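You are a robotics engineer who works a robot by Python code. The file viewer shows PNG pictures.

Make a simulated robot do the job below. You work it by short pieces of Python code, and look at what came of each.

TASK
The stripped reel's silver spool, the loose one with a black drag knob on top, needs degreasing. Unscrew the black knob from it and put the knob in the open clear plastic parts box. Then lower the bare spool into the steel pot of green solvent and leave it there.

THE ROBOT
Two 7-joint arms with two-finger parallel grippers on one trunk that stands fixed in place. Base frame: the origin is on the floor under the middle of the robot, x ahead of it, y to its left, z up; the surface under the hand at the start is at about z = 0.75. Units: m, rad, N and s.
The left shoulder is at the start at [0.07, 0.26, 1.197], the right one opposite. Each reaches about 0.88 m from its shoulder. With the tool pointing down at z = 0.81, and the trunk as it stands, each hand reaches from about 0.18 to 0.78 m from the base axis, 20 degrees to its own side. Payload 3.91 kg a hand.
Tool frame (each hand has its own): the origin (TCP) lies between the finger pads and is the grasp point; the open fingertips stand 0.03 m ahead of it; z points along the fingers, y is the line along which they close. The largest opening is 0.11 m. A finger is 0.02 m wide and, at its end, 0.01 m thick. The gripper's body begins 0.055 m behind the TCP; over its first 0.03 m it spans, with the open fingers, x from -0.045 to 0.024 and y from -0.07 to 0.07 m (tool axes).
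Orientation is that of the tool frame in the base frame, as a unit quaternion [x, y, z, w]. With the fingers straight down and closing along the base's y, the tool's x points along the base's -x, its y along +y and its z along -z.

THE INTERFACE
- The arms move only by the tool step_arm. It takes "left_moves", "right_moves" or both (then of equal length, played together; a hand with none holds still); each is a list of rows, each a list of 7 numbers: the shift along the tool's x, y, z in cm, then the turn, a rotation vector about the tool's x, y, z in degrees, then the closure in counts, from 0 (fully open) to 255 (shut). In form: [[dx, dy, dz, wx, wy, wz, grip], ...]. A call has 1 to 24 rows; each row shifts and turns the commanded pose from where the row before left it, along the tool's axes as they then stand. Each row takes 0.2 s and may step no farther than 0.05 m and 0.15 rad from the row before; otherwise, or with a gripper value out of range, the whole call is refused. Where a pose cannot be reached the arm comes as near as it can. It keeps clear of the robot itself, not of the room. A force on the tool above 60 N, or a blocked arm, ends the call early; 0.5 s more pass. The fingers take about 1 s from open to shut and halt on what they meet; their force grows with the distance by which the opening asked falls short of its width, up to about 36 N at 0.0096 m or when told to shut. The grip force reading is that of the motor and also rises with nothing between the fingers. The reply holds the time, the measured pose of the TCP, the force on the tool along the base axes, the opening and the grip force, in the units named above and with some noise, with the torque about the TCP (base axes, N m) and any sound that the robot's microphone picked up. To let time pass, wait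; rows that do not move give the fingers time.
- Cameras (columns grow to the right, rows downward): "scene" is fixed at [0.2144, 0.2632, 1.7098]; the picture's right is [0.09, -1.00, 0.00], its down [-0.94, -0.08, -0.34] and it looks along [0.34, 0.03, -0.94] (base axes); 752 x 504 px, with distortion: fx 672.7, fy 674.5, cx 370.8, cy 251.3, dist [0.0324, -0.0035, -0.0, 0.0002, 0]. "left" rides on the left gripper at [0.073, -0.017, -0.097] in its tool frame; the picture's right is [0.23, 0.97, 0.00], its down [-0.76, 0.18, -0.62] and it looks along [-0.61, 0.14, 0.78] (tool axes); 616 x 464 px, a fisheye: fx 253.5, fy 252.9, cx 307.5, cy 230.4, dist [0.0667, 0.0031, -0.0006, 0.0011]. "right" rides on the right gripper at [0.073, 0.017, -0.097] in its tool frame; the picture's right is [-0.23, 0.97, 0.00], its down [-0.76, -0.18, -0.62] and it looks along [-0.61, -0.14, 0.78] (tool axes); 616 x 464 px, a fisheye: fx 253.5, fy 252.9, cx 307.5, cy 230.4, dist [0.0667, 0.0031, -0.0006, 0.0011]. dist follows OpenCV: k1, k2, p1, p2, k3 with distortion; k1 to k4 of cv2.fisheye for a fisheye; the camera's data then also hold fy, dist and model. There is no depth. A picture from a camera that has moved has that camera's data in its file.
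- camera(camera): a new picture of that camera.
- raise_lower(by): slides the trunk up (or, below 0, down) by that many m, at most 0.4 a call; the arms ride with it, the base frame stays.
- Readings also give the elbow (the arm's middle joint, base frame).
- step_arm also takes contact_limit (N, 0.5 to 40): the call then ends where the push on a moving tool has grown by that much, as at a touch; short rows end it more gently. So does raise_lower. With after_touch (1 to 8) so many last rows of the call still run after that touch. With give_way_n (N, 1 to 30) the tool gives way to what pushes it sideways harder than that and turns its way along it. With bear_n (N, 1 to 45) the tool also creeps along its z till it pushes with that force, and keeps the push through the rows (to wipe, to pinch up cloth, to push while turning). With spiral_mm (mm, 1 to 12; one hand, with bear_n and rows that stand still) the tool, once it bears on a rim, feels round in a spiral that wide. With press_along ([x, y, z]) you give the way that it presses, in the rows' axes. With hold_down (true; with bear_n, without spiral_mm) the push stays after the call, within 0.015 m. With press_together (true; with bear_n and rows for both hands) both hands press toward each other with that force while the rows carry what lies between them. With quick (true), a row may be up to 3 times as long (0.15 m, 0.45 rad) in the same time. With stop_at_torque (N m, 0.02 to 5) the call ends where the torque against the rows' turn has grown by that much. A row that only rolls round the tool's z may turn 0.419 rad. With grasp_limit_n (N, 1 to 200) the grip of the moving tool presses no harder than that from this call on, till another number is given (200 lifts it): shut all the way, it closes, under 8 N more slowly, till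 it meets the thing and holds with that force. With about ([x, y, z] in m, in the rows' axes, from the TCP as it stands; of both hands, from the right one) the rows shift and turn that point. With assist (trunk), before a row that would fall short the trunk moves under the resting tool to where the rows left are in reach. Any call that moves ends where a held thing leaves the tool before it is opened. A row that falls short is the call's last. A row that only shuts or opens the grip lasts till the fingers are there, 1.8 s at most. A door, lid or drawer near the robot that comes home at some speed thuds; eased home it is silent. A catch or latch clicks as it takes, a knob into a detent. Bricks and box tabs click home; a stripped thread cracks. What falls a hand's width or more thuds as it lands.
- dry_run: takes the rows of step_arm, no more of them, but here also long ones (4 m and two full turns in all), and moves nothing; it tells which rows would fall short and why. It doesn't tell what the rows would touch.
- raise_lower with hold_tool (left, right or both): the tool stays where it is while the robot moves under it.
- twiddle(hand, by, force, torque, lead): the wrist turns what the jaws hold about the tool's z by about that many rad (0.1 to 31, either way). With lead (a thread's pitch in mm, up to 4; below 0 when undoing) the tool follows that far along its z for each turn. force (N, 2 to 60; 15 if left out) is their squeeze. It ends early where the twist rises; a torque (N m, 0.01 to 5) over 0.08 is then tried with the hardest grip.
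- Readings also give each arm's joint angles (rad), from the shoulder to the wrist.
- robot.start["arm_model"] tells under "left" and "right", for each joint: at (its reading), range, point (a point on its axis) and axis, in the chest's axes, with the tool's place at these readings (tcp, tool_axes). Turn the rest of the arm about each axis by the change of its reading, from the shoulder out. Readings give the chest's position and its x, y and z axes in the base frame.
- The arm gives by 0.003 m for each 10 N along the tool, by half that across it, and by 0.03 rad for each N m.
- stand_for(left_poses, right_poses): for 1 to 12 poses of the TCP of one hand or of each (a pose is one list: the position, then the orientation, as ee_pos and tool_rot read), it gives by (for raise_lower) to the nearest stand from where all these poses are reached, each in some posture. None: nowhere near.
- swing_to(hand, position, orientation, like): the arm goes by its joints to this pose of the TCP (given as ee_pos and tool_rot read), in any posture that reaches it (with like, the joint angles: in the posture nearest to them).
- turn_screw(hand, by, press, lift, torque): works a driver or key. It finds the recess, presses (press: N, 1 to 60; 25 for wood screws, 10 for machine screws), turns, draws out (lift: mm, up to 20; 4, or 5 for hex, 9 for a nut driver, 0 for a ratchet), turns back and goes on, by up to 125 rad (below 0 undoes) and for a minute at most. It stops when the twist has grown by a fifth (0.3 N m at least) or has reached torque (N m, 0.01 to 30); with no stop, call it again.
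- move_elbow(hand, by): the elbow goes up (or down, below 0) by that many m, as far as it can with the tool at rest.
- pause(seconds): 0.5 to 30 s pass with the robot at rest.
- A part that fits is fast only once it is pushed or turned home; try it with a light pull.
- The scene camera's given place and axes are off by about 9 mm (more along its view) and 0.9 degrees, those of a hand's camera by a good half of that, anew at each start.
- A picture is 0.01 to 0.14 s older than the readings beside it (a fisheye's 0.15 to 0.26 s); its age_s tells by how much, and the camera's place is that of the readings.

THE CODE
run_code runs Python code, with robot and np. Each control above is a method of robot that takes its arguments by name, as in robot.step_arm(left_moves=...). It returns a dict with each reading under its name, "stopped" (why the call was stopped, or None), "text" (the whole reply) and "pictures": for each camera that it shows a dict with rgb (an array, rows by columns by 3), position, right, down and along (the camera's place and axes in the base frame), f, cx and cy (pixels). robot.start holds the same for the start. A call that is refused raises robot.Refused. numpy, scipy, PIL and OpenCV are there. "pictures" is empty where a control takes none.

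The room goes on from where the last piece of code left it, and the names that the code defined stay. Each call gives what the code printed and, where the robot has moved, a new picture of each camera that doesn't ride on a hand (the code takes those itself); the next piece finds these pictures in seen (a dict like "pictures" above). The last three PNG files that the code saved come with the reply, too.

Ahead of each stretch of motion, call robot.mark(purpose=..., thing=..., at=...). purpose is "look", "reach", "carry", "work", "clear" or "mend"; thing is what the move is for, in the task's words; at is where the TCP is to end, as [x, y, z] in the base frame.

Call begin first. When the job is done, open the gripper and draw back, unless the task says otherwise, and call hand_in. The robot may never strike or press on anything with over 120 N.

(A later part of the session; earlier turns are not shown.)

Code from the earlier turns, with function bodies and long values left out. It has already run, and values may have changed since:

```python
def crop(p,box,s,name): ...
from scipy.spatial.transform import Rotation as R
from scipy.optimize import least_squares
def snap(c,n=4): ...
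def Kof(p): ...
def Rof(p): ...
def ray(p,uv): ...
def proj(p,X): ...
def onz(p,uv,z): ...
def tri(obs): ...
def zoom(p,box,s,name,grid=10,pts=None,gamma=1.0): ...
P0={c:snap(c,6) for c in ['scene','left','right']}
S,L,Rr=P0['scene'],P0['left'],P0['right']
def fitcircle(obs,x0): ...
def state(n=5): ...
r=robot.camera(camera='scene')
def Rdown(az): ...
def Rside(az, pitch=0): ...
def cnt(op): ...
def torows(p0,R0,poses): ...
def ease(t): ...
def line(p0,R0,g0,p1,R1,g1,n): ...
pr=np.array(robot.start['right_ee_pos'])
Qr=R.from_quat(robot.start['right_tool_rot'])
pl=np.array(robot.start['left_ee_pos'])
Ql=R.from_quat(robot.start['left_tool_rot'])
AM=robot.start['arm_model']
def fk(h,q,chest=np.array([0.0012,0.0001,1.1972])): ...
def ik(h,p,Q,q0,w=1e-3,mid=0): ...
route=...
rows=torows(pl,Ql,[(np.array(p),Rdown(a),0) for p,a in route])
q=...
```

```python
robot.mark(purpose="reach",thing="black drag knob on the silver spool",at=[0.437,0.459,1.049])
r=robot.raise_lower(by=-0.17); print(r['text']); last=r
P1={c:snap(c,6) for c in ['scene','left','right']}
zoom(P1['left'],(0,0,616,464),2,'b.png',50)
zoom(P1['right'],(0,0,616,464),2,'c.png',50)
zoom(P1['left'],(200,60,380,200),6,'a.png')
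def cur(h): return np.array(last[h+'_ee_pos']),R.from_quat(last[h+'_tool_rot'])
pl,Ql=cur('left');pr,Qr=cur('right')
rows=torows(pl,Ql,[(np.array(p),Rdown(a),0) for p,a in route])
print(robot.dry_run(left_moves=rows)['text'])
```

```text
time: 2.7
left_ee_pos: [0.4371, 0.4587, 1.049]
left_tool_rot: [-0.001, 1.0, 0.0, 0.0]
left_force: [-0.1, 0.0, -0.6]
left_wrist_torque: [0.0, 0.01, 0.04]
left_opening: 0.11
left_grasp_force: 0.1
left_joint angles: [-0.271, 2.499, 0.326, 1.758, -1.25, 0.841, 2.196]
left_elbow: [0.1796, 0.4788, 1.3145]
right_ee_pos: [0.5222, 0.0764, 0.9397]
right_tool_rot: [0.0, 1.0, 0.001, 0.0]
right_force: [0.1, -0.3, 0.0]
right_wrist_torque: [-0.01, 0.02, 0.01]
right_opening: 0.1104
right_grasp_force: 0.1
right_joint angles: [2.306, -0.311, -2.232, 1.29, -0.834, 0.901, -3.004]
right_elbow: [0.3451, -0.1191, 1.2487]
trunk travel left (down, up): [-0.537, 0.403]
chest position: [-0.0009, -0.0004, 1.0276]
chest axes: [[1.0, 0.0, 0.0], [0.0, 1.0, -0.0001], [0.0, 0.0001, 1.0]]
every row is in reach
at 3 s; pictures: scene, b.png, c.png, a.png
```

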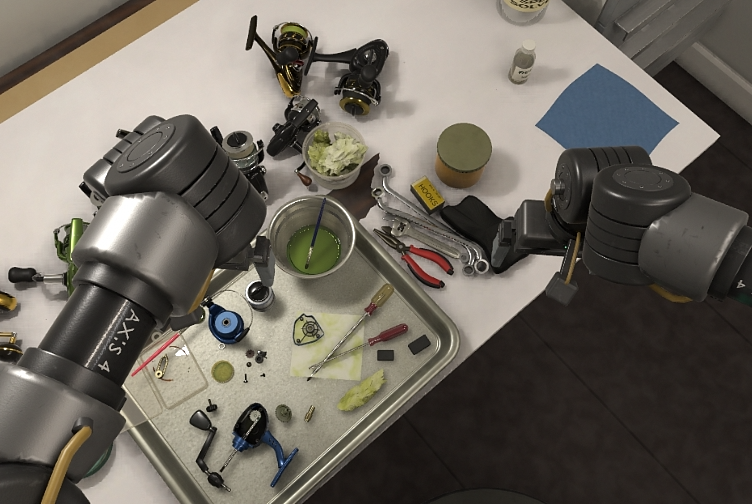

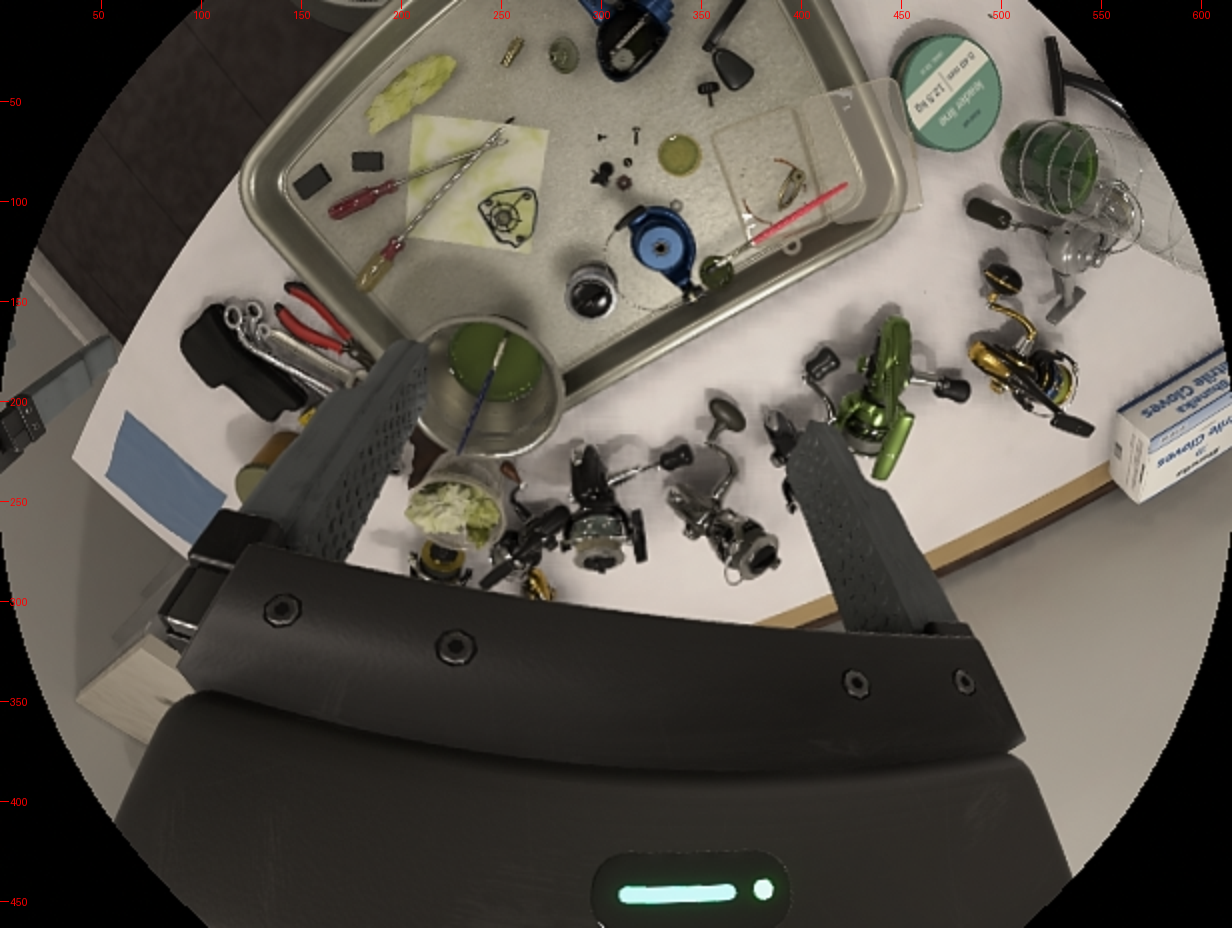

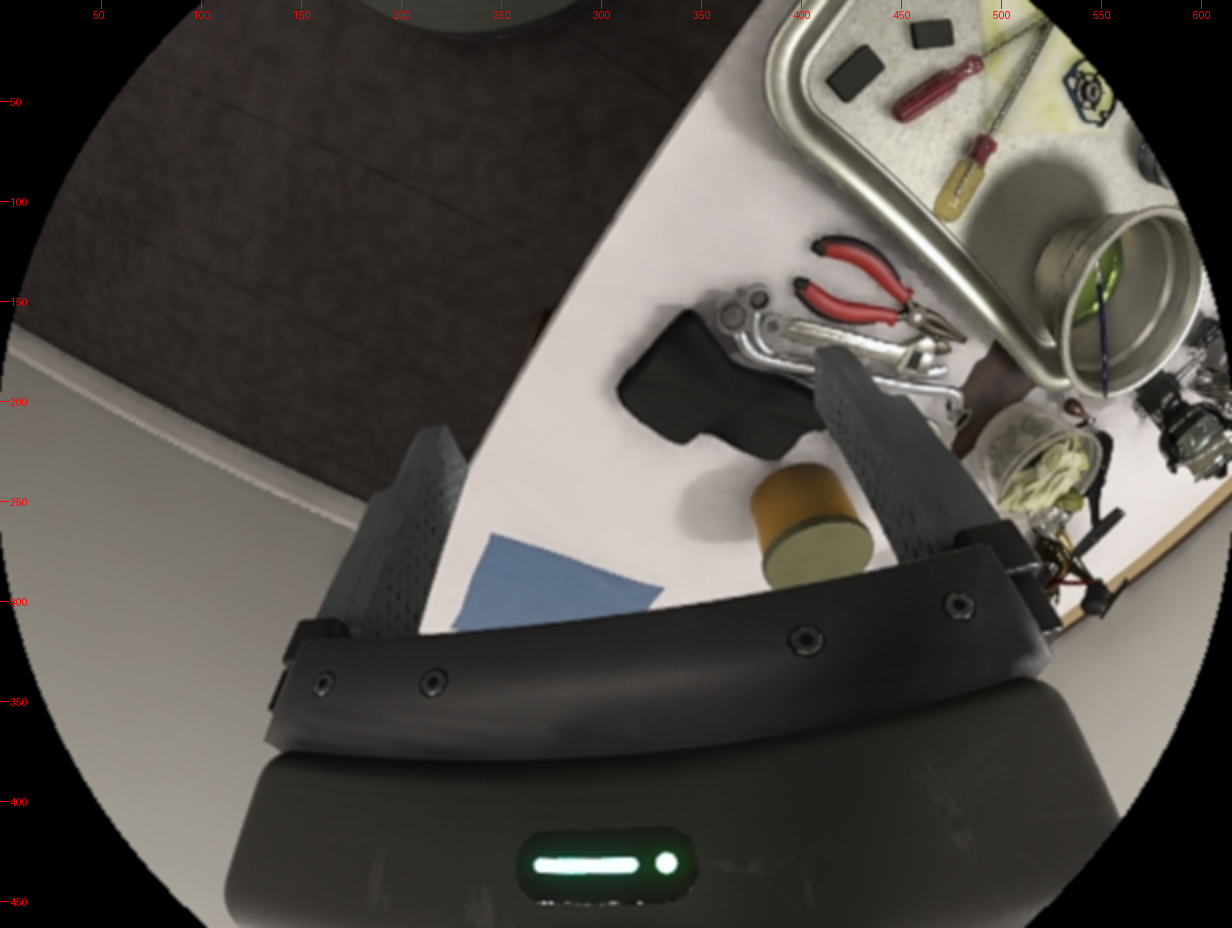

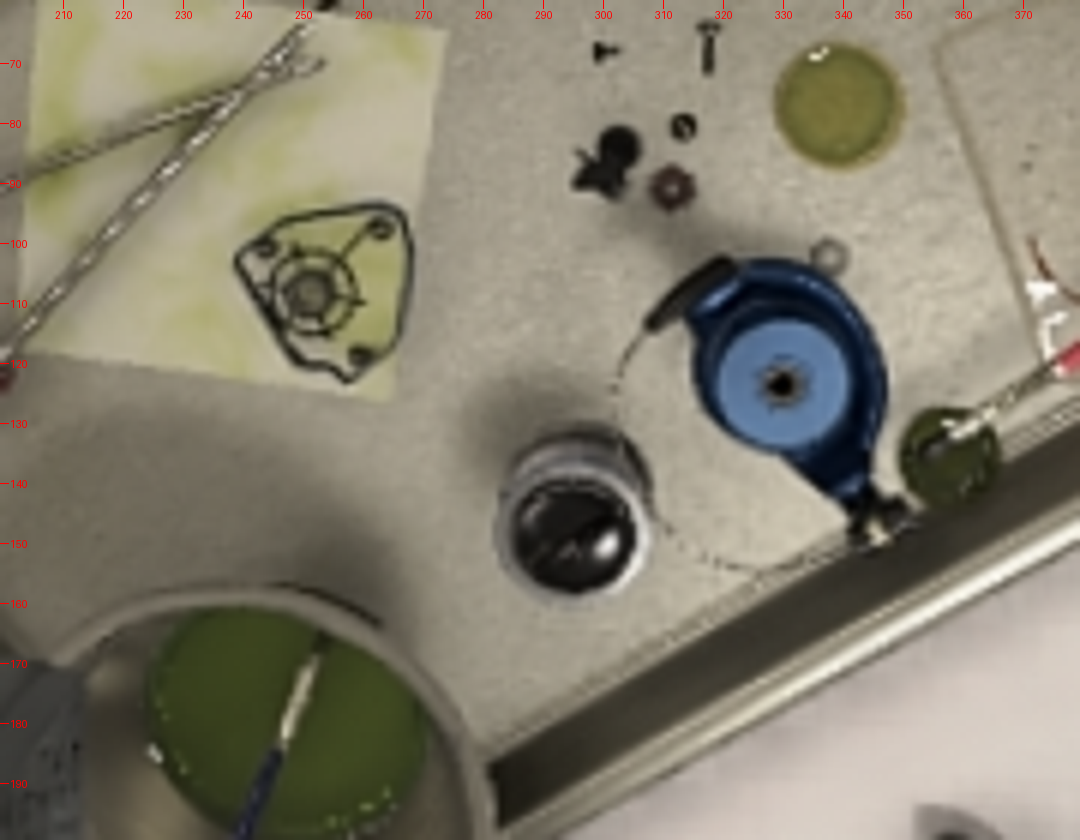

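```python
def ease(t,a=0.25):
    v=1/(1-a)
    return v*t*t/(2*a) if t<a else (1-v*(1-t)**2/(2*a) if t>1-a else v*(t-a/2))
n=22
LR=torows(pl,Ql,line(pl,Ql,0,[.495,.453,.875],Rdown(41),cnt(.055),n))
RR=torows(pr,Qr,line(pr,Qr,0,[.44,.26,.91],Rside(75),cnt(.07),n))
print(np.abs(np.array(RR)).max(0))
d=robot.dry_run(left_moves=LR,right_moves=RR)['text'];print(d)
if d.startswith('every'):
    robot.mark(purpose="reach",thing="black drag knob on the silver spool",at=[.495,.453,.875])
    last=robot.step_arm(left_moves=LR,right_moves=RR); print(last['text'])
    P2={c:snap(c,6) for c in ['scene','left','right']}; st2=last
    zoom(P2['left'],(0,0,616,464),2,'b.png',50)
    zoom(P2['right'],(0,0,616,464),2,'c.png',50)
```

```text
[ 0.7222  0.9165  1.1345  4.8544  3.7229  4.8618 92.7273]
every row is in reach
time: 8.0
left_ee_pos: [0.4946, 0.4516, 0.8745]
left_tool_rot: [0.413, 0.911, 0.002, 0.002]
left_force: [-0.5, -0.4, 1.0]
left_wrist_torque: [0.02, -0.03, -0.01]
left_opening: 0.0559
left_grasp_force: 0.0
left_joint angles: [-0.67, 2.398, 0.389, 1.801, -0.969, 0.492, 1.546]
left_elbow: [0.2706, 0.507, 1.233]
right_ee_pos: [0.4395, 0.2593, 0.9076]
right_tool_rot: [0.562, 0.432, 0.559, -0.431]
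right_force: [0.5, -0.4, 0.7]
right_wrist_torque: [0.02, -0.01, -0.01]
right_opening: 0.0688
right_grasp_force: 0.1
right_joint angles: [1.117, 0.005, -1.466, 1.799, 0.005, -0.457, -2.037]
right_elbow: [0.4109, -0.2327, 0.861]
left joints allow a turn about the tool's z of: [4.538, -1.571]
right joints allow a turn about the tool's z of: [2.967, -1.571]
trunk travel left (down, up): [-0.537, 0.403]
chest position: [-0.0008, -0.0004, 1.0271]
chest axes: [[1.0, 0.0, -0.0001], [0.0, 1.0, -0.0002], [0.0001, 0.0002, 1.0]]
at 8 s; pictures: scene, b.png, c.png
```

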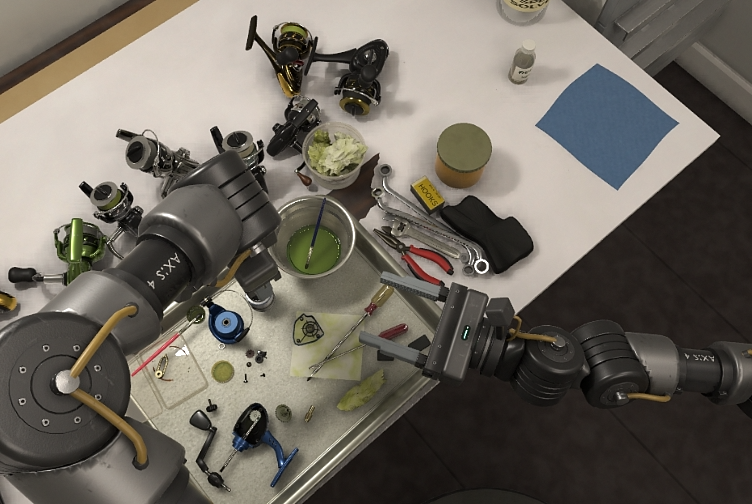

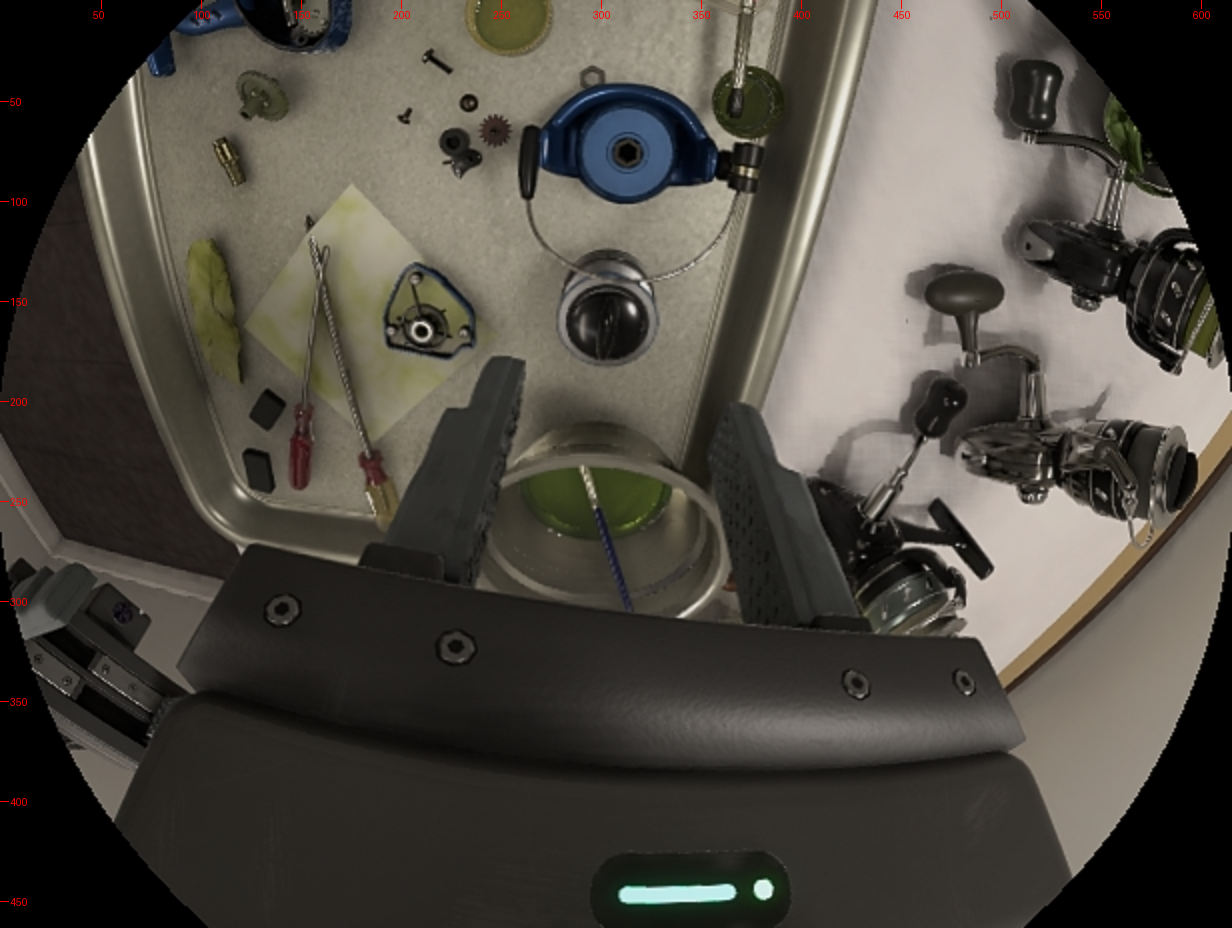

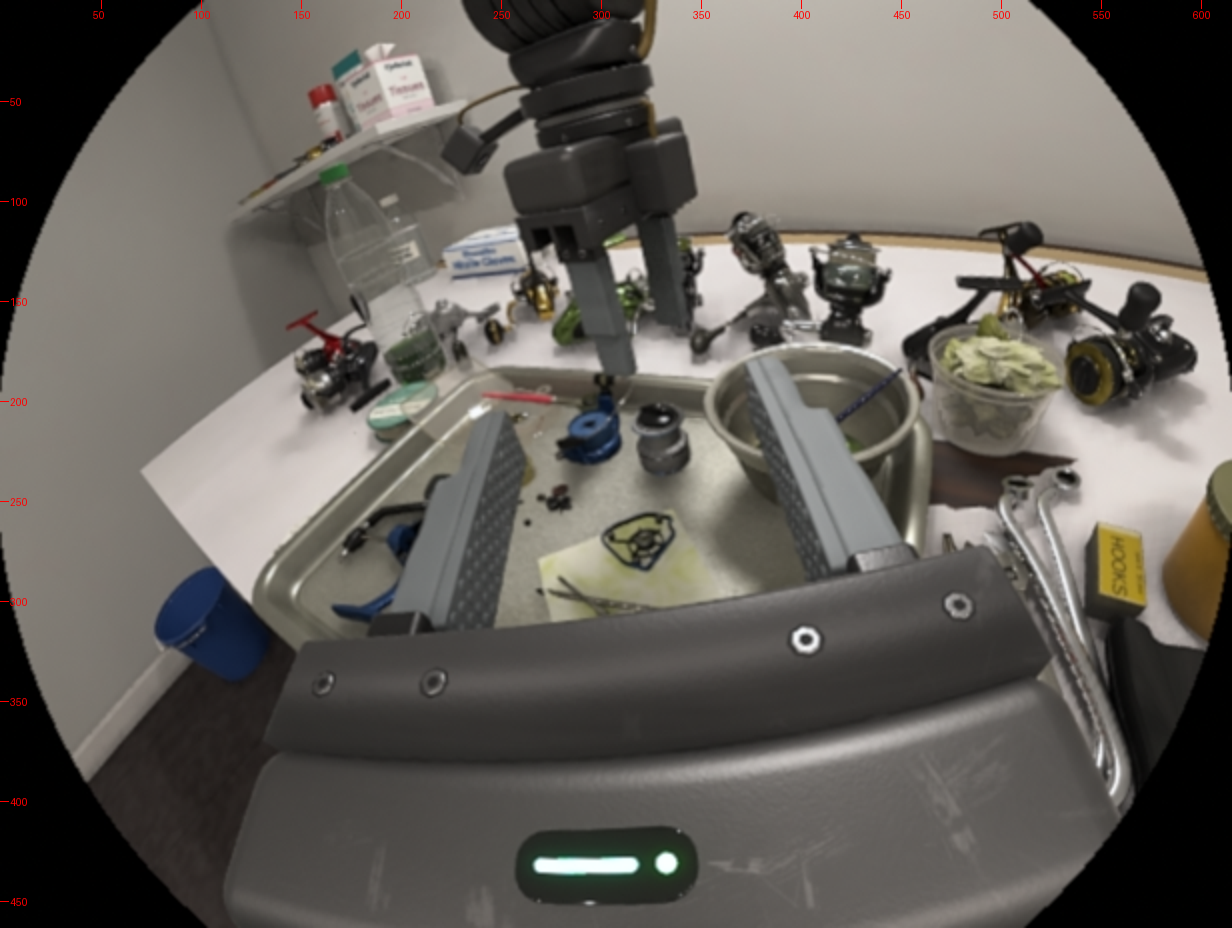

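```python
P2={c:snap(c,12) for c in ['scene','left','right']}
zoom(P2['left'],(260,110,350,200),11,'a.png',gamma=.6)
zoom(P2['right'],(295,185,365,245),15,'b.png',gamma=.6)
zoom(P2['left'],(180,10,400,200),5,'c.png',gamma=.8)
```

```text
at 8 s; pictures: a.png, b.png, c.png
```

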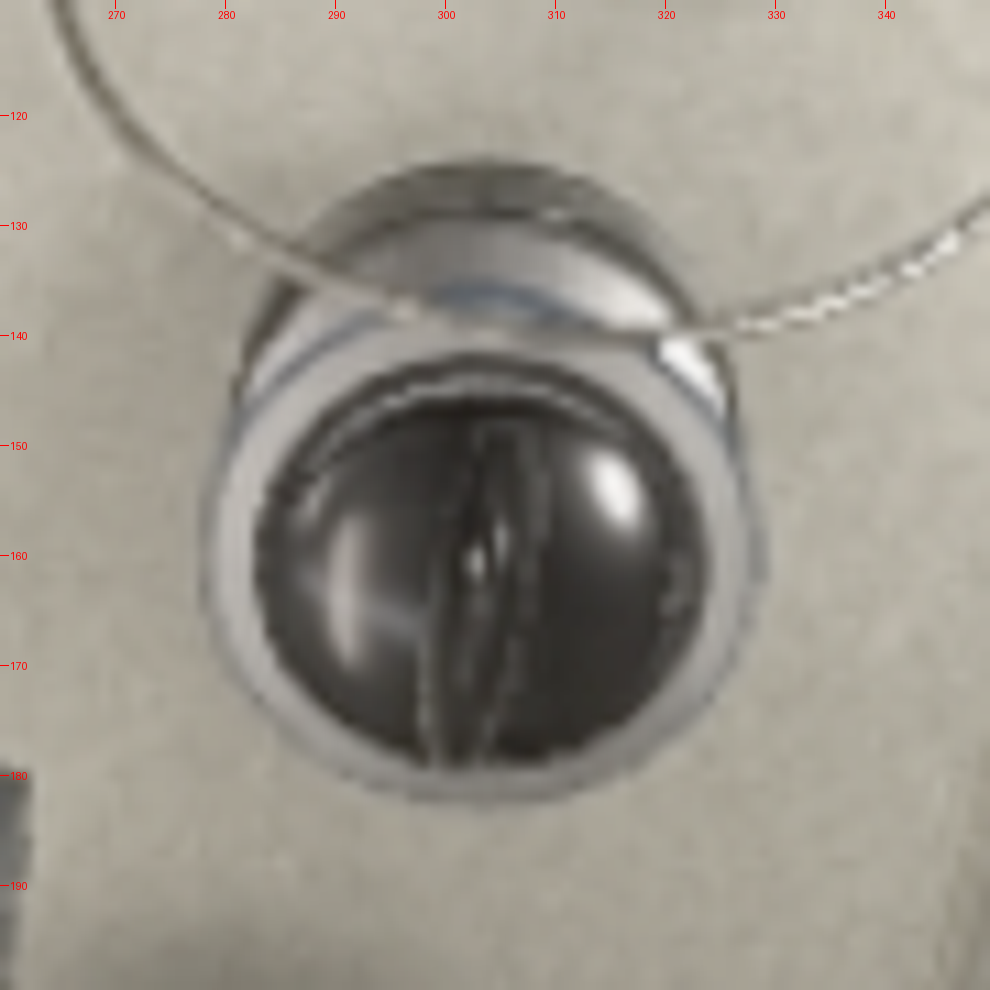

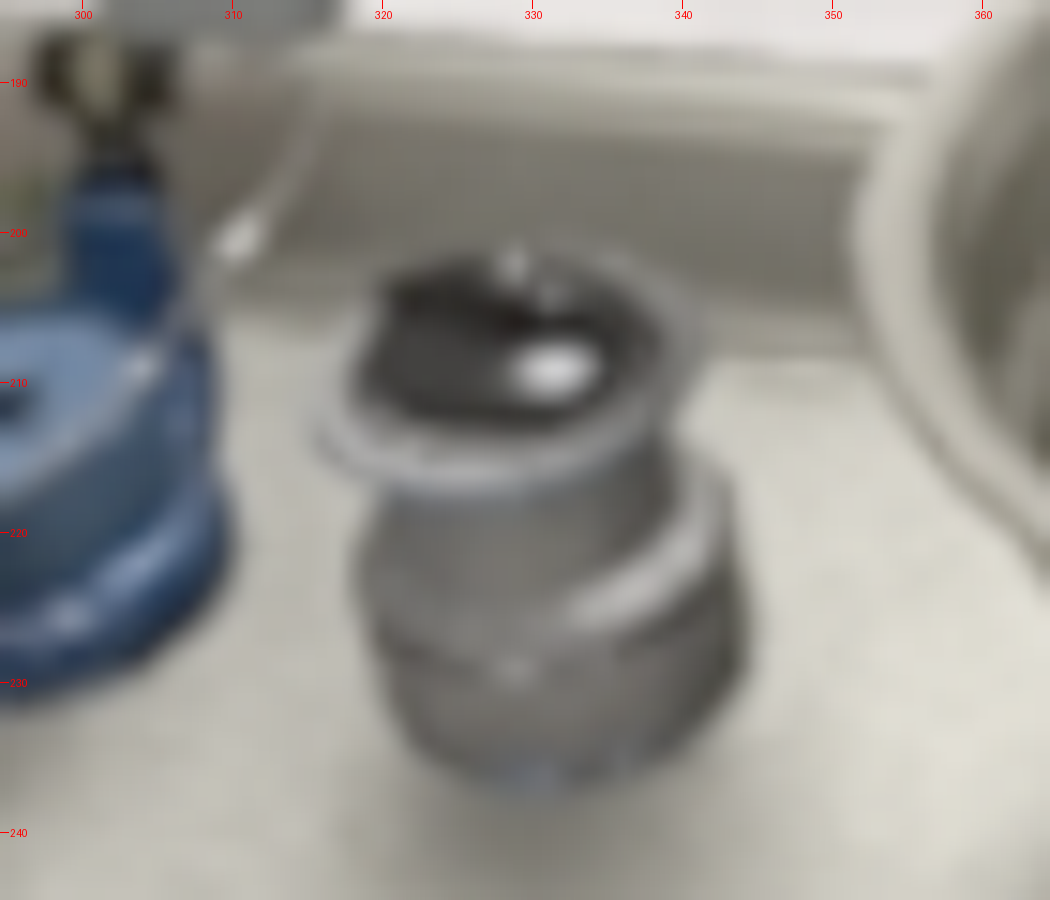

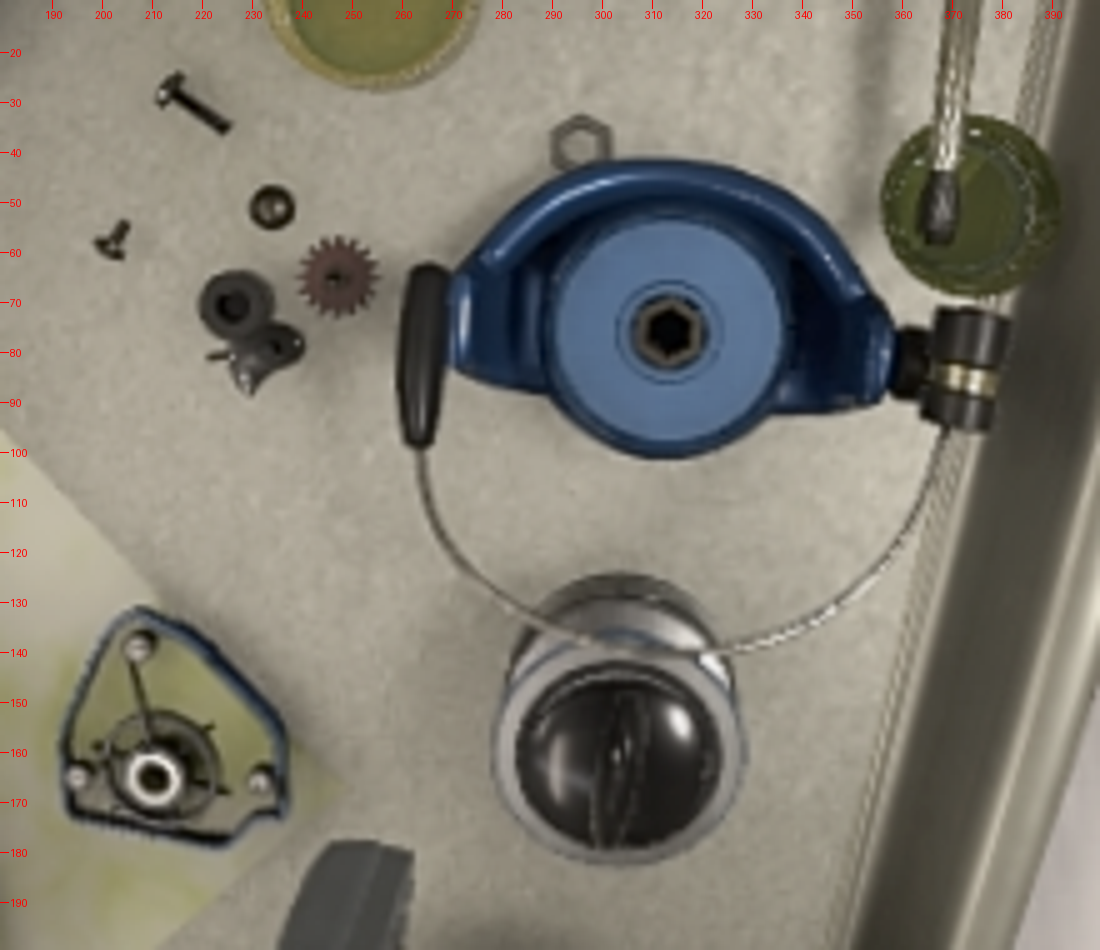

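```python
from scipy import ndimage as ndi
V={'S0':('scene',P0['scene']),'L0':('left',P0['left']),'R0':('right',P0['right']),'L1':('left',P1['left']),'R1':('right',P1['right']),'L2':('left',P2['left']),'R2':('right',P2['right'])}
O={
'rotor':{'L2':(313,75.5),'S0':(225.5,321.7),'L0':(323.2,104),'R0':(530,38.5),'L1':(330,123.5),'R2':(294.5,211.5)},
'gear':{'L2':(247.2,64.8),'S0':(249.4,353.3),'L0':(310.1,81.3),'R0':(506.5,17),'L1':(311.5,90.8),'R2':(277.5,244.5)},
'bearing':{'L2':(234,50.8),'S0':(248.5,364),'L0':(311.5,74),'L1':(313.4,80.6),'R2':(269.5,248.5)},
'screw':{'L2':(202,58),'S0':(262.5,374.5),'L0':(302.5,65.5),'L1':(300.3,68),'R2':(263.5,261)},
'hub':{'L2':(210.5,164.8),'S0':(309.3,328),'L0':(270,93.5),'R0':(472,39.5),'L1':(251.3,108.3),'R1':(545.5,45.5),'R2':(323.5,271)},
'blk1':{'L1':(183.5,80.5),'S0':(385,355),'L0':(218,72.5),'R0':(409,25.5),'R1':(465.5,16.5),'L2':(133,204)},
'blk2':{'L1':(155.5,90.5),'S0':(418.5,344.5),'L0':(196.5,79),'R0':(383.5,40.5),'R1':(427.5,36.5),'L2':(128,235)},
'ylid':{'L1':(339.3,77),'S0':(222.2,371),'L0':(329.5,71.5)},
'leader':{'L1':(475,45),'S0':(77,446),'L0':(428.5,45.5),'R2':(200.5,202.5)},
'hooks':{'S0':(427,193),'R0':(397.5,168.5),'R2':(560,282.5)},
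'jar':{'S0':(464,146.5),'R0':(381.5,211)},
'pap1':{'L1':(273.5,64.5),'S0':(290,375.5),'L0':(283.5,60),'L2':(175,91),'R2':(269,279.5)},
'pap2':{'L1':(265,126),'S0':(292.5,311),'L0':(277,106.5),'R2':(334.5,255)},
'ring':{'S0':(481.5,266),'L0':(160,130),'L1':(117,158),'R2':(509,242)},
'cloth1':{'S0':(535.5,125),'R0':(326,235.5),'R1':(331.5,294),'L0':(143.5,210.5),'L1':(113,247)},
'cloth2':{'R0':(260,210),'R1':(245.5,266.5),'L0':(102.5,172.5),'L1':(63,204.5)},
}
CAMS=['scene','left','right']
def fix(p,e):
    q=dict(p); M=Rof(p); q['position']=p['position']+M@e[:3]; M2=M@R.from_rotvec(e[3:]).as_matrix()
    q['right'],q['down'],q['along']=M2.T; return q
E={c:np.zeros(6) for c in CAMS}
def bundle(O,V,extra=None,x_extra=np.zeros(0),sig=0.4):
    names=list(O); vn=[v for v in V if v[0]!='S']
    X0=[tri([(fix(V[v][1],E[V[v][0]]),uv) for v,uv in O[k].items()])[0] for k in names]
    ne=len(x_extra)
    x0=np.r_[np.concatenate([E[c] for c in CAMS]),np.zeros(6*len(vn)),x_extra,np.ravel(X0)]
    pri=np.r_[[.005,.005,.008],[.009]*3,([.003]*3+[.005]*3)*2,([.0003]*3+[.001]*3)*len(vn)]
    m=len(pri)
    def unpack(x):
        e={c:x[6*i:6*i+6] for i,c in enumerate(CAMS)}
        ev={v:x[18+6*i:24+6*i] for i,v in enumerate(vn)}
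        return e,{v:fix(V[v][1],e[V[v][0]]+ev.get(v,0)) for v in V},x[m:m+ne],x[m+ne:].reshape(-1,3)
    idx={v:[i for i,k in enumerate(names) if v in O[k]] for v in V}
    uvs={v:np.array([O[names[i]][v] for i in idx[v]]) for v in V}
    def f(x):
        e,W,xe,X=unpack(x)
        res=[((proj(W[v],X[idx[v]])-uvs[v])/sig).ravel() for v in V if idx[v]]
        res=np.concatenate(res); res=res/(1+(res/1.5)**2)**.25
        return np.r_[res,x[:m]/pri,extra(e,xe,W) if extra else []]
    s=least_squares(f,x0,x_scale=.001,max_nfev=40)
    sd=np.sqrt(np.diag(np.linalg.pinv(s.jac.T@s.jac)))
    e,W,xe,X=unpack(s.x)
    return e,W,xe,dict(zip(names,X)),sd,dict(zip(names,sd[m+ne:].reshape(-1,3)))
e,W,xe,X,sd,sX=bundle(O,V)
print(e,sd[:18].reshape(3,6))
for k in O: print(k,X[k],sX[k],{v:tuple(np.round(proj(W[v],X[k])-uv,1).tolist()) for v,uv in O[k].items()})
zoom(P2['left'],(210,165,410,300),6,'a.png',gamma=.7)
zoom(P2['right'],(210,165,430,300),5.5,'b.png',gamma=.8)
zoom(P0['left'],(170,155,450,290),4.4,'c.png',gamma=.7)
```

```text
{'scene': array([-0.0046, -0.0092,  0.0067,  0.0048,  0.0047, -0.0076]), 'left': array([-0.0031, -0.0029,  0.0012,  0.0135,  0.0012, -0.0055]), 'right': array([-0.0043, -0.001 , -0.0001,  0.0024,  0.0046, -0.0061])} [[0.0038 0.0038 0.0026 0.0038 0.0037 0.0028]
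 [0.001  0.001  0.0015 0.0022 0.002  0.0026]
 [0.0011 0.001  0.0011 0.0028 0.0022 0.0025]]
rotor [0.4441 0.4896 0.776 ] [0.0008 0.0009 0.0015] {'L2': (-0.1, 0.1), 'S0': (0.1, 0.3), 'L0': (0.3, 0.2), 'R0': (-0.0, 0.0), 'L1': (0.2, 0.2), 'R2': (-0.0, 0.0)}
gear [0.4074 0.4533 0.7533] [0.0008 0.0008 0.0015] {'L2': (-0.1, 0.0), 'S0': (0.1, 0.1), 'L0': (0.3, 0.1), 'R0': (-0.0, -0.2), 'L1': (0.1, 0.0), 'R2': (2.3, -0.1)}
bearing [0.392  0.4523 0.753 ] [0.0009 0.0008 0.0015] {'L2': (-0.1, 0.1), 'S0': (-0.0, 0.2), 'L0': (0.2, 0.1), 'L1': (0.1, -0.2), 'R2': (0.6, -0.1)}
screw [0.3791 0.4297 0.7542] [0.0009 0.0008 0.0015] {'L2': (0.3, -0.1), 'S0': (0.3, 0.2), 'L0': (-0.3, -0.1), 'L1': (-0.2, 0.0), 'R2': (-0.2, -0.3)}
hub [0.4507 0.3722 0.7598] [0.0008 0.0007 0.0012] {'L2': (0.1, -0.6), 'S0': (0.2, -0.0), 'L0': (-2.7, 0.2), 'R0': (-0.5, 0.5), 'L1': (-0.1, 0.3), 'R1': (0.0, -0.4), 'R2': (-0.2, -1.8)}
blk1 [0.4232 0.2607 0.7555] [0.0009 0.0007 0.0013] {'L1': (-0.2, -0.5), 'S0': (-0.1, -0.1), 'L0': (-0.0, -0.3), 'R0': (0.2, 0.4), 'R1': (-0.1, -0.1), 'L2': (0.2, 0.1)}
blk2 [0.4431 0.214  0.7569] [0.001  0.0007 0.0013] {'L1': (-0.1, -0.2), 'S0': (0.1, -0.5), 'L0': (-0.4, -0.1), 'R0': (-0.0, 0.0), 'R1': (0.1, -0.4), 'L2': (0.8, -0.1)}
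ylid [0.3775 0.4854 0.7629] [0.001  0.0011 0.0047] {'L1': (-0.0, -0.0), 'S0': (0.0, -0.0), 'L0': (0.1, 0.0)}
leader [0.2622 0.6593 0.7682] [0.0014 0.0016 0.0024] {'L1': (-0.0, -0.0), 'S0': (-0.5, -1.3), 'L0': (-0.6, -0.1), 'R2': (-1.6, 0.4)}
hooks [0.678  0.2179 0.7641] [0.0017 0.0008 0.002 ] {'S0': (0.0, 0.2), 'R0': (0.3, 0.5), 'R2': (0.0, 0.1)}
jar [0.7383 0.1701 0.8103] [0.0026 0.0009 0.0037] {'S0': (-0.1, 0.1), 'R0': (-0.1, 0.2)}
pap1 [0.3817 0.3921 0.7531] [0.0009 0.0008 0.0014] {'L1': (0.0, -0.2), 'S0': (-0.4, -0.0), 'L0': (0.2, 2.7), 'L2': (-0.1, 0.2), 'R2': (-0.0, 0.2)}
pap2 [0.4752 0.3966 0.7514] [0.001  0.0009 0.0017] {'L1': (0.4, -0.2), 'S0': (3.0, 0.4), 'L0': (0.0, 0.0), 'R2': (2.0, -0.5)}
ring [0.5151 0.2105 0.9063] [0.0011 0.0008 0.0014] {'S0': (-47.5, -3.9), 'L0': (-0.3, -0.0), 'L1': (-20.5, 13.9), 'R2': (-0.2, 0.2)}
cloth1 [0.8235 0.0495 0.7509] [0.0022 0.0011 0.0021] {'S0': (0.1, -0.2), 'R0': (-0.0, -0.1), 'R1': (0.1, 0.1), 'L0': (0.4, -1.3), 'L1': (-0.1, -0.0)}
cloth2 [ 0.7214 -0.0791  0.7498] [0.0024 0.0019 0.0026] {'R0': (-0.4, -0.3), 'R1': (0.1, 0.2), 'L0': (0.3, -0.0), 'L1': (-0.0, 0.1)}
at 8 s; pictures: a.png, b.png, c.png
```

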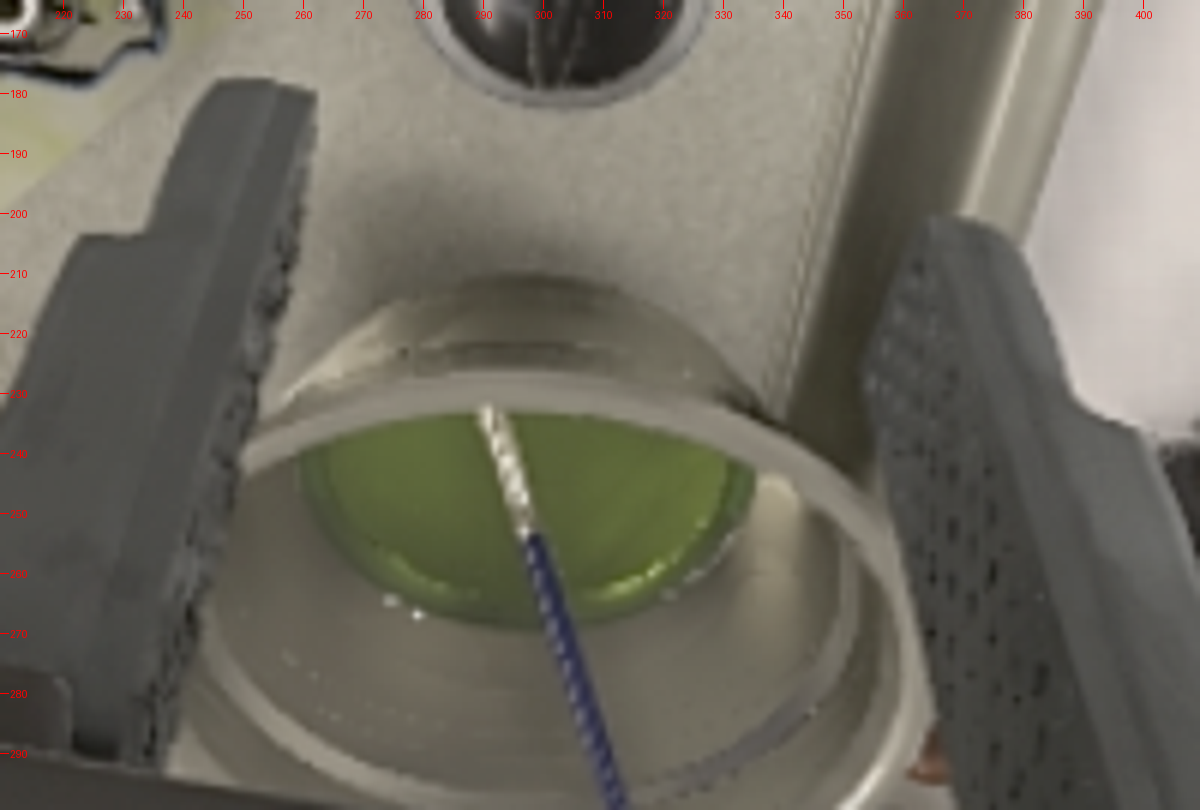

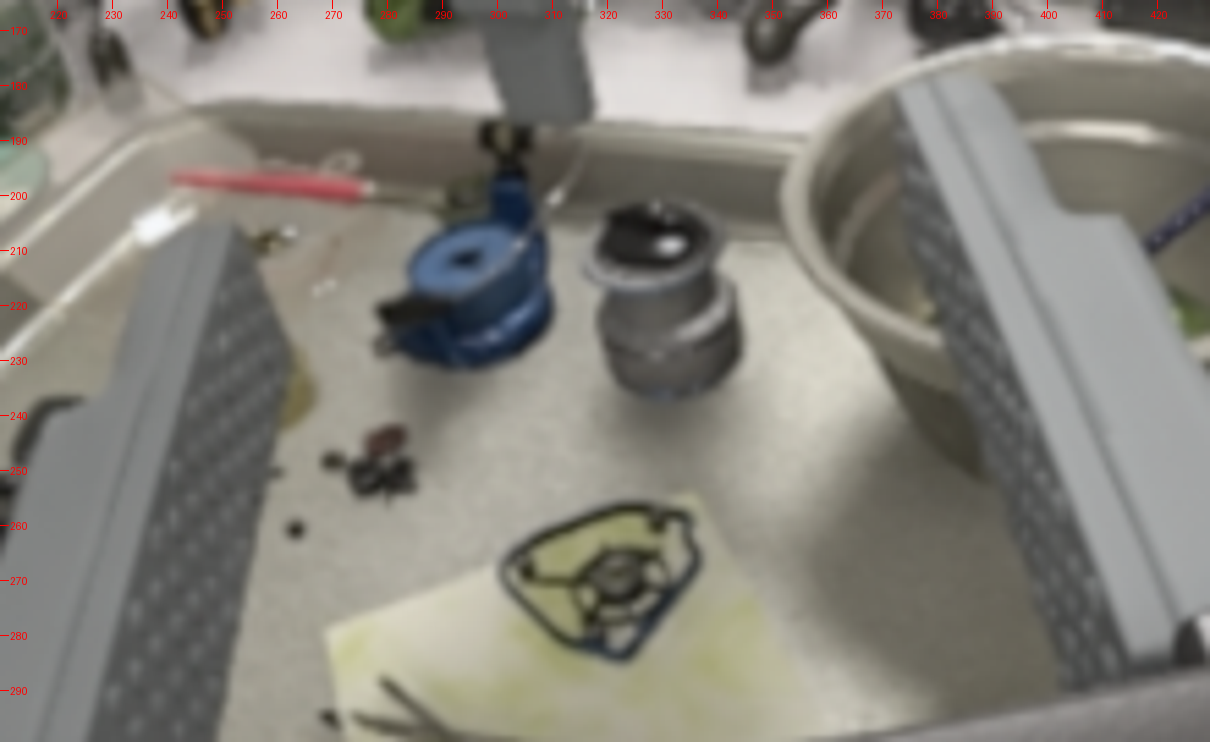

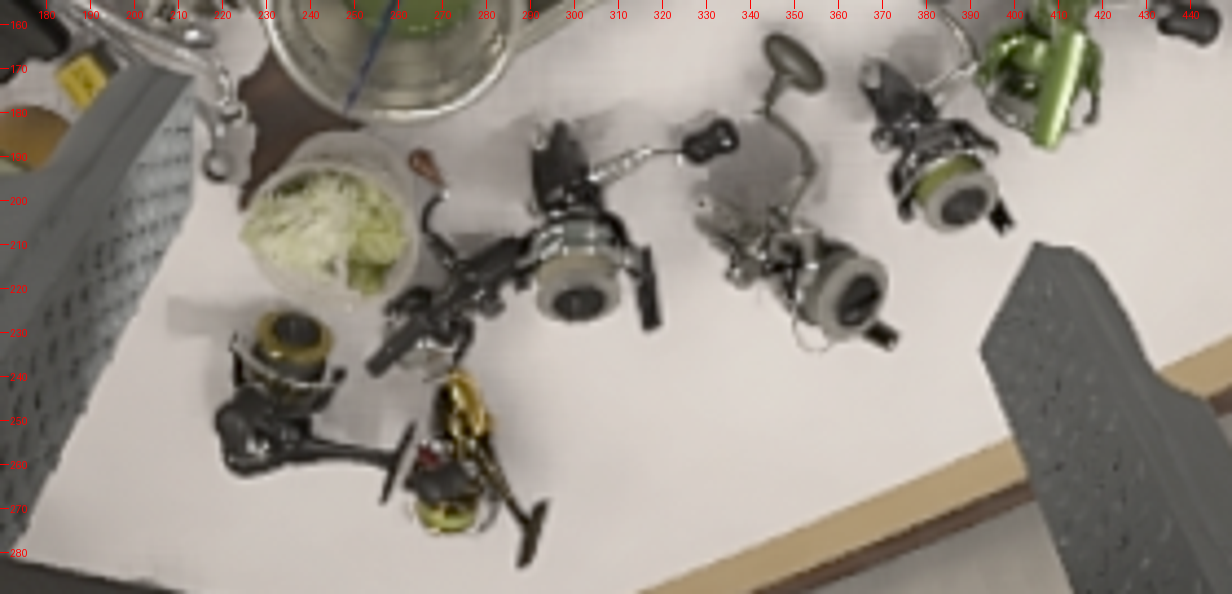

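```python
O.pop('ring',None)
O['gear']['R2']=(279.8,244.3); O['bearing']['R2']=(270,248.3); O['hub'].pop('L0');O['hub'].pop('L2'); O['hub']['R2']=(322.5,269); O['pap1'].pop('L0'); O['pap2'].pop('S0'); O['pap2']['R2']=(336.3,254.2)
def mount(p,st,h):
    Q=R.from_quat(st[h+'_tool_rot']).inv(); q=dict(p); q['position']=Q.apply(p['position']-st[h+'_ee_pos'])
    for k in ['right','down','along']: q[k]=Q.apply(p[k])
    return q
M={}
for h in ['left','right']:
    ms=[mount(P0[h],robot.start,h),mount(P1[h],r,h),mount(P2[h],st2,h)]
    M[h]=dict(ms[0])
    for k in ['position','right','down','along']:
        M[h][k]=np.mean([m[k] for m in ms],0); print(h,k,M[h][k],np.std([m[k] for m in ms],0))
# symmetric nominal
for k,sg in [('position',[1,-1,1]),('right',[-1,1,-1]),('down',[1,-1,1]),('along',[1,-1,1])]:
    a=(M['left'][k]+M['right'][k]*sg)/2; M['left'][k]=a; M['right'][k]=a*sg
FT=[('left',1,-.0559,(262.3,179.8)),('left',1,.0559,(364.3,200.2)),('left',-1,.0559,(353.3,224.5)),('left',1,-.11,(213.5,171.3)),('left',-1,-.11,(213.5,199.5)),('left',1,.11,(404.5,209.5)),('left',-1,.11,(392.3,233.5)),
('right',1,-.0688,(251.3,204.3)),('right',-1,-.0688,(262.8,228)),('right',1,.0688,(372.3,180.5)),('right',-1,.0688,(373,208))]
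def extra(e,xe,W):
    o=[(proj(fix(M[h],e[h]),[s*(.01+xe[0]),op/2+np.sign(op)*xe[1],.03+xe[2]])-uv)/.7 for h,s,op,uv in FT]
    return np.r_[np.ravel(o),xe/[.001,.001,.0007]]
E=e
e,W,xe,X,sd,sX=bundle(O,V,extra,np.zeros(3)); E=e
print(e,sd[:18].reshape(3,6),xe,extra(e,xe,W))
for k in O: print(k,X[k],sX[k],{v:tuple(np.round(proj(W[v],X[k])-uv,1).tolist()) for v,uv in O[k].items()})
lip=[(W['L2'],[(277.5,160),(329,160),(303,135.3),(303,182.7),(285,176),(321,176)]),(W['R2'],[(315.7,213),(341.3,206.5),(326,217.3),(335,214.8)]),(W['S0'],[(245,292),(258.5,279),(271.5,291.5),(258,304)])]
print('lip',fitcircle(lip,[.49,.45,.79,.019]))
print('base',fitcircle([(W['L2'],[(303,124),(292,127.5),(315,127.5)]),(W['R2'],[(330,237),(322.5,234),(340,233.5),(344.3,228)]),(W['S0'],[(262,311.3),(272,306.5)])],[.49,.45,.752,.02]))
```

```text
left position [ 0.0726 -0.0164 -0.0965] [0.0009 0.0005 0.0001]
left right [0.2258 0.9741 0.0014] [0.0007 0.0002 0.0012]
left down [-0.7619  0.1774 -0.6229] [0.0006 0.0001 0.0007]
left along [-0.6071  0.1396  0.7823] [0.0008 0.0013 0.0006]
right position [ 0.0743  0.017  -0.0975] [0.0012 0.0003 0.0002]
right right [-0.2262  0.9741  0.002 ] [0.0004 0.0001 0.001 ]
right down [-0.7614 -0.1755 -0.6241] [0.0003 0.0003 0.0003]
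right along [-0.6076 -0.1427  0.7813] [0.0004 0.001  0.0002]
{'scene': array([-0.0019, -0.0026,  0.0066,  0.0109,  0.0017,  0.0023]), 'left': array([-0.0017, -0.0027,  0.0012,  0.0121, -0.0034,  0.0008]), 'right': array([-0.0032, -0.0057, -0.0032, -0.0042,  0.0006,  0.0013])} [[0.0037 0.0039 0.0018 0.0039 0.0036 0.0023]
 [0.0003 0.0005 0.0008 0.0017 0.0016 0.0018]
 [0.0004 0.0005 0.0008 0.0023 0.0018 0.0016]] [-0.0007  0.0011 -0.0008] [ 0.1616 -0.3178 -0.9985  0.0055 -0.1688  1.3909  1.2715 -0.3115  0.2224  0.0468  0.0668  0.1627 -0.0844 -0.5046  0.1563  0.001  -1.5904  0.3065 -1.0232
 -0.2623  1.6237 -1.0872 -0.677   1.1362 -1.0849]
rotor [0.4448 0.4904 0.7776] [0.0005 0.0005 0.001 ] {'L2': (-0.1, 0.1), 'S0': (0.2, 0.4), 'L0': (0.2, 0.2), 'R0': (0.2, 0.0), 'L1': (0.2, 0.2), 'R2': (0.0, 0.1)}
gear [0.408  0.4547 0.7547] [0.0005 0.0005 0.0009] {'L2': (-0.1, -0.0), 'S0': (0.2, 0.1), 'L0': (0.2, 0.2), 'R0': (0.1, -0.3), 'L1': (0.1, 0.1), 'R2': (0.4, 0.0)}
bearing [0.3927 0.4538 0.7545] [0.0006 0.0005 0.001 ] {'L2': (-0.1, -0.0), 'S0': (0.0, 0.2), 'L0': (0.1, 0.2), 'L1': (0.1, -0.1), 'R2': (0.6, -0.1)}
screw [0.3795 0.4314 0.7557] [0.0006 0.0006 0.0009] {'L2': (0.1, -0.3), 'S0': (0.3, 0.2), 'L0': (-0.3, -0.0), 'L1': (-0.3, 0.0), 'R2': (0.2, -0.4)}
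hub [0.4504 0.3736 0.761 ] [0.0005 0.0006 0.0009] {'S0': (-0.1, 0.1), 'R0': (-0.4, 0.4), 'L1': (-0.0, 0.3), 'R1': (0.3, -0.2), 'R2': (-0.1, 0.1)}
blk1 [0.4221 0.2624 0.7567] [0.0006 0.0006 0.0008] {'L1': (-0.3, -0.6), 'S0': (-0.2, -0.2), 'L0': (-0.0, -0.4), 'R0': (0.1, 0.3), 'R1': (-0.1, 0.0), 'L2': (0.1, 0.0)}
blk2 [0.4415 0.2157 0.7583] [0.0006 0.0006 0.0009] {'L1': (-0.2, -0.3), 'S0': (-0.0, -0.5), 'L0': (-0.4, -0.1), 'R0': (-0.1, -0.1), 'R1': (0.1, -0.1), 'L2': (0.6, -0.1)}
ylid [0.3782 0.4868 0.7651] [0.0008 0.0009 0.0044] {'L1': (-0.0, -0.0), 'S0': (0.0, -0.0), 'L0': (0.1, 0.0)}
leader [0.2644 0.6614 0.7694] [0.001  0.0012 0.0019] {'L1': (0.2, -0.1), 'S0': (-0.2, -1.0), 'L0': (-0.6, -0.2), 'R2': (-0.1, 0.4)}
hooks [0.6745 0.2162 0.7699] [0.0016 0.0007 0.002 ] {'S0': (0.9, 0.1), 'R0': (0.0, 0.8), 'R2': (-0.4, -0.1)}
jar [0.7337 0.1692 0.8151] [0.0025 0.0007 0.0037] {'S0': (-0.1, 0.2), 'R0': (-0.1, 0.3)}
pap1 [0.3818 0.3938 0.7543] [0.0006 0.0006 0.0008] {'L1': (0.0, -0.1), 'S0': (-0.4, -0.0), 'L2': (-0.1, 0.1), 'R2': (0.2, 0.1)}
pap2 [0.4755 0.3973 0.7532] [0.0006 0.0007 0.001 ] {'L1': (0.1, 0.1), 'L0': (-0.2, 0.2), 'R2': (-0.2, 0.1)}
cloth1 [0.8198 0.0486 0.7532] [0.002  0.0009 0.0019] {'S0': (-0.1, -0.3), 'R0': (-0.1, -0.3), 'R1': (-0.0, 0.0), 'L0': (0.3, -1.2), 'L1': (-0.3, 0.1)}
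cloth2 [ 0.7173 -0.0792  0.7509] [0.002  0.0017 0.0024] {'R0': (-0.5, -0.4), 'R1': (0.1, 0.2), 'L0': (0.3, 0.0), 'L1': (-0.0, 0.1)}
lip (array([0.4893, 0.4492, 0.7903, 0.0189]), np.float64(0.0008177751898875533))
base (array([0.4885, 0.449 , 0.7546, 0.0181]), np.float64(0.000783152376211526))
at 8 s; pictures: none, as the robot has not moved
```

```python
print('fin near end',tri([(W['L2'],(305.5,148.7)),(W['R2'],(320.3,203.5))]))
for z in [.792,.796,.80,.803]:
    a=onz(W['L2'],(305.6,148.7),z);b=onz(W['L2'],(301,179.3),z); print(z,a,b,(a+b)/2,np.linalg.norm(a-b),np.degrees(np.arctan2(*(b-a)[1::-1])), proj(W['R2'],a),proj(W['R2'],b))
c=np.array([.4893,.4492])
wl=np.array([(264,100),(265.5,112),(270,120),(280,130),(290,135.5),(300,138.8),(310,140.3),(320,140.3),(330,138.8),(340,135),(350,127.5),(360,115),(368,97)])
wr=np.array([(296,216.5),(304,209),(310.5,200.5),(314.5,194),(316,189)])
wlf=np.c_[np.interp(np.linspace(0,12,300),range(13),wl[:,0]),np.interp(np.linspace(0,12,300),range(13),wl[:,1])]
for u in wr:
    best=min([tri([(W['L2'],a),(W['R2'],u)]) for a in wlf],key=lambda t:np.abs(t[1]).sum()); print(best[0],np.linalg.norm(best[0][:2]-c))
def circ(c,z,r,n=36): t=np.linspace(0,2*np.pi,n,endpoint=False); return np.c_[c[0]+r*np.cos(t),c[1]+r*np.sin(t),np.full(n,z)]
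mod=np.r_[circ(c,.7903,.0189),circ(c,.7535,.0195),circ(c,.769,.0198),[[*c,z] for z in [.79,.795,.8,.805]]]
zoom(P2['left'],(260,110,350,200),11,'a.png',gamma=.6,pts=proj(W['L2'],mod))
zoom(P2['right'],(295,185,365,245),15,'b.png',gamma=.6,pts=proj(W['R2'],mod))
zoom(P2['left'],(530,190,616,280),11,'c.png',gamma=.5)
```

```text
fin near end (array([0.4811, 0.4578, 0.7974]), [array([0.1, 0.2]), array([-0.1,  0.1])])
0.792 [0.4825 0.4567 0.792 ] [0.5005 0.4392 0.792 ] [0.4915 0.448  0.792 ] 0.02512539565614082 -44.23583365361911 [322.1237 206.735 ] [338.2525 208.7826]
0.796 [0.4814 0.4576 0.796 ] [0.499  0.4405 0.796 ] [0.4902 0.449  0.796 ] 0.024554964582980395 -44.235833653619146 [320.6331 204.3967] [336.4209 206.3217]
0.8 [0.4802 0.4585 0.8   ] [0.4974 0.4417 0.8   ] [0.4888 0.4501 0.8   ] 0.023984533509819928 -44.235833653619096 [319.127  202.0371] [334.5704 203.8405]
0.803 [0.4794 0.4591 0.803 ] [0.4963 0.4427 0.803 ] [0.4878 0.4509 0.803 ] 0.023556710204949604 -44.2358336536191 [317.9874 200.2536] [333.1703 201.9664]
[0.4429 0.4522 0.794 ] 0.046462469303425014
[0.4566 0.4527 0.801 ] 0.03291759881526154
[0.4692 0.4599 0.8061] 0.022722544336677045
[0.4786 0.4708 0.8075] 0.02407954539594723
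[0.484  0.4836 0.807 ] 0.03477570687189322
at 8 s; pictures: a.png, b.png, c.png
```

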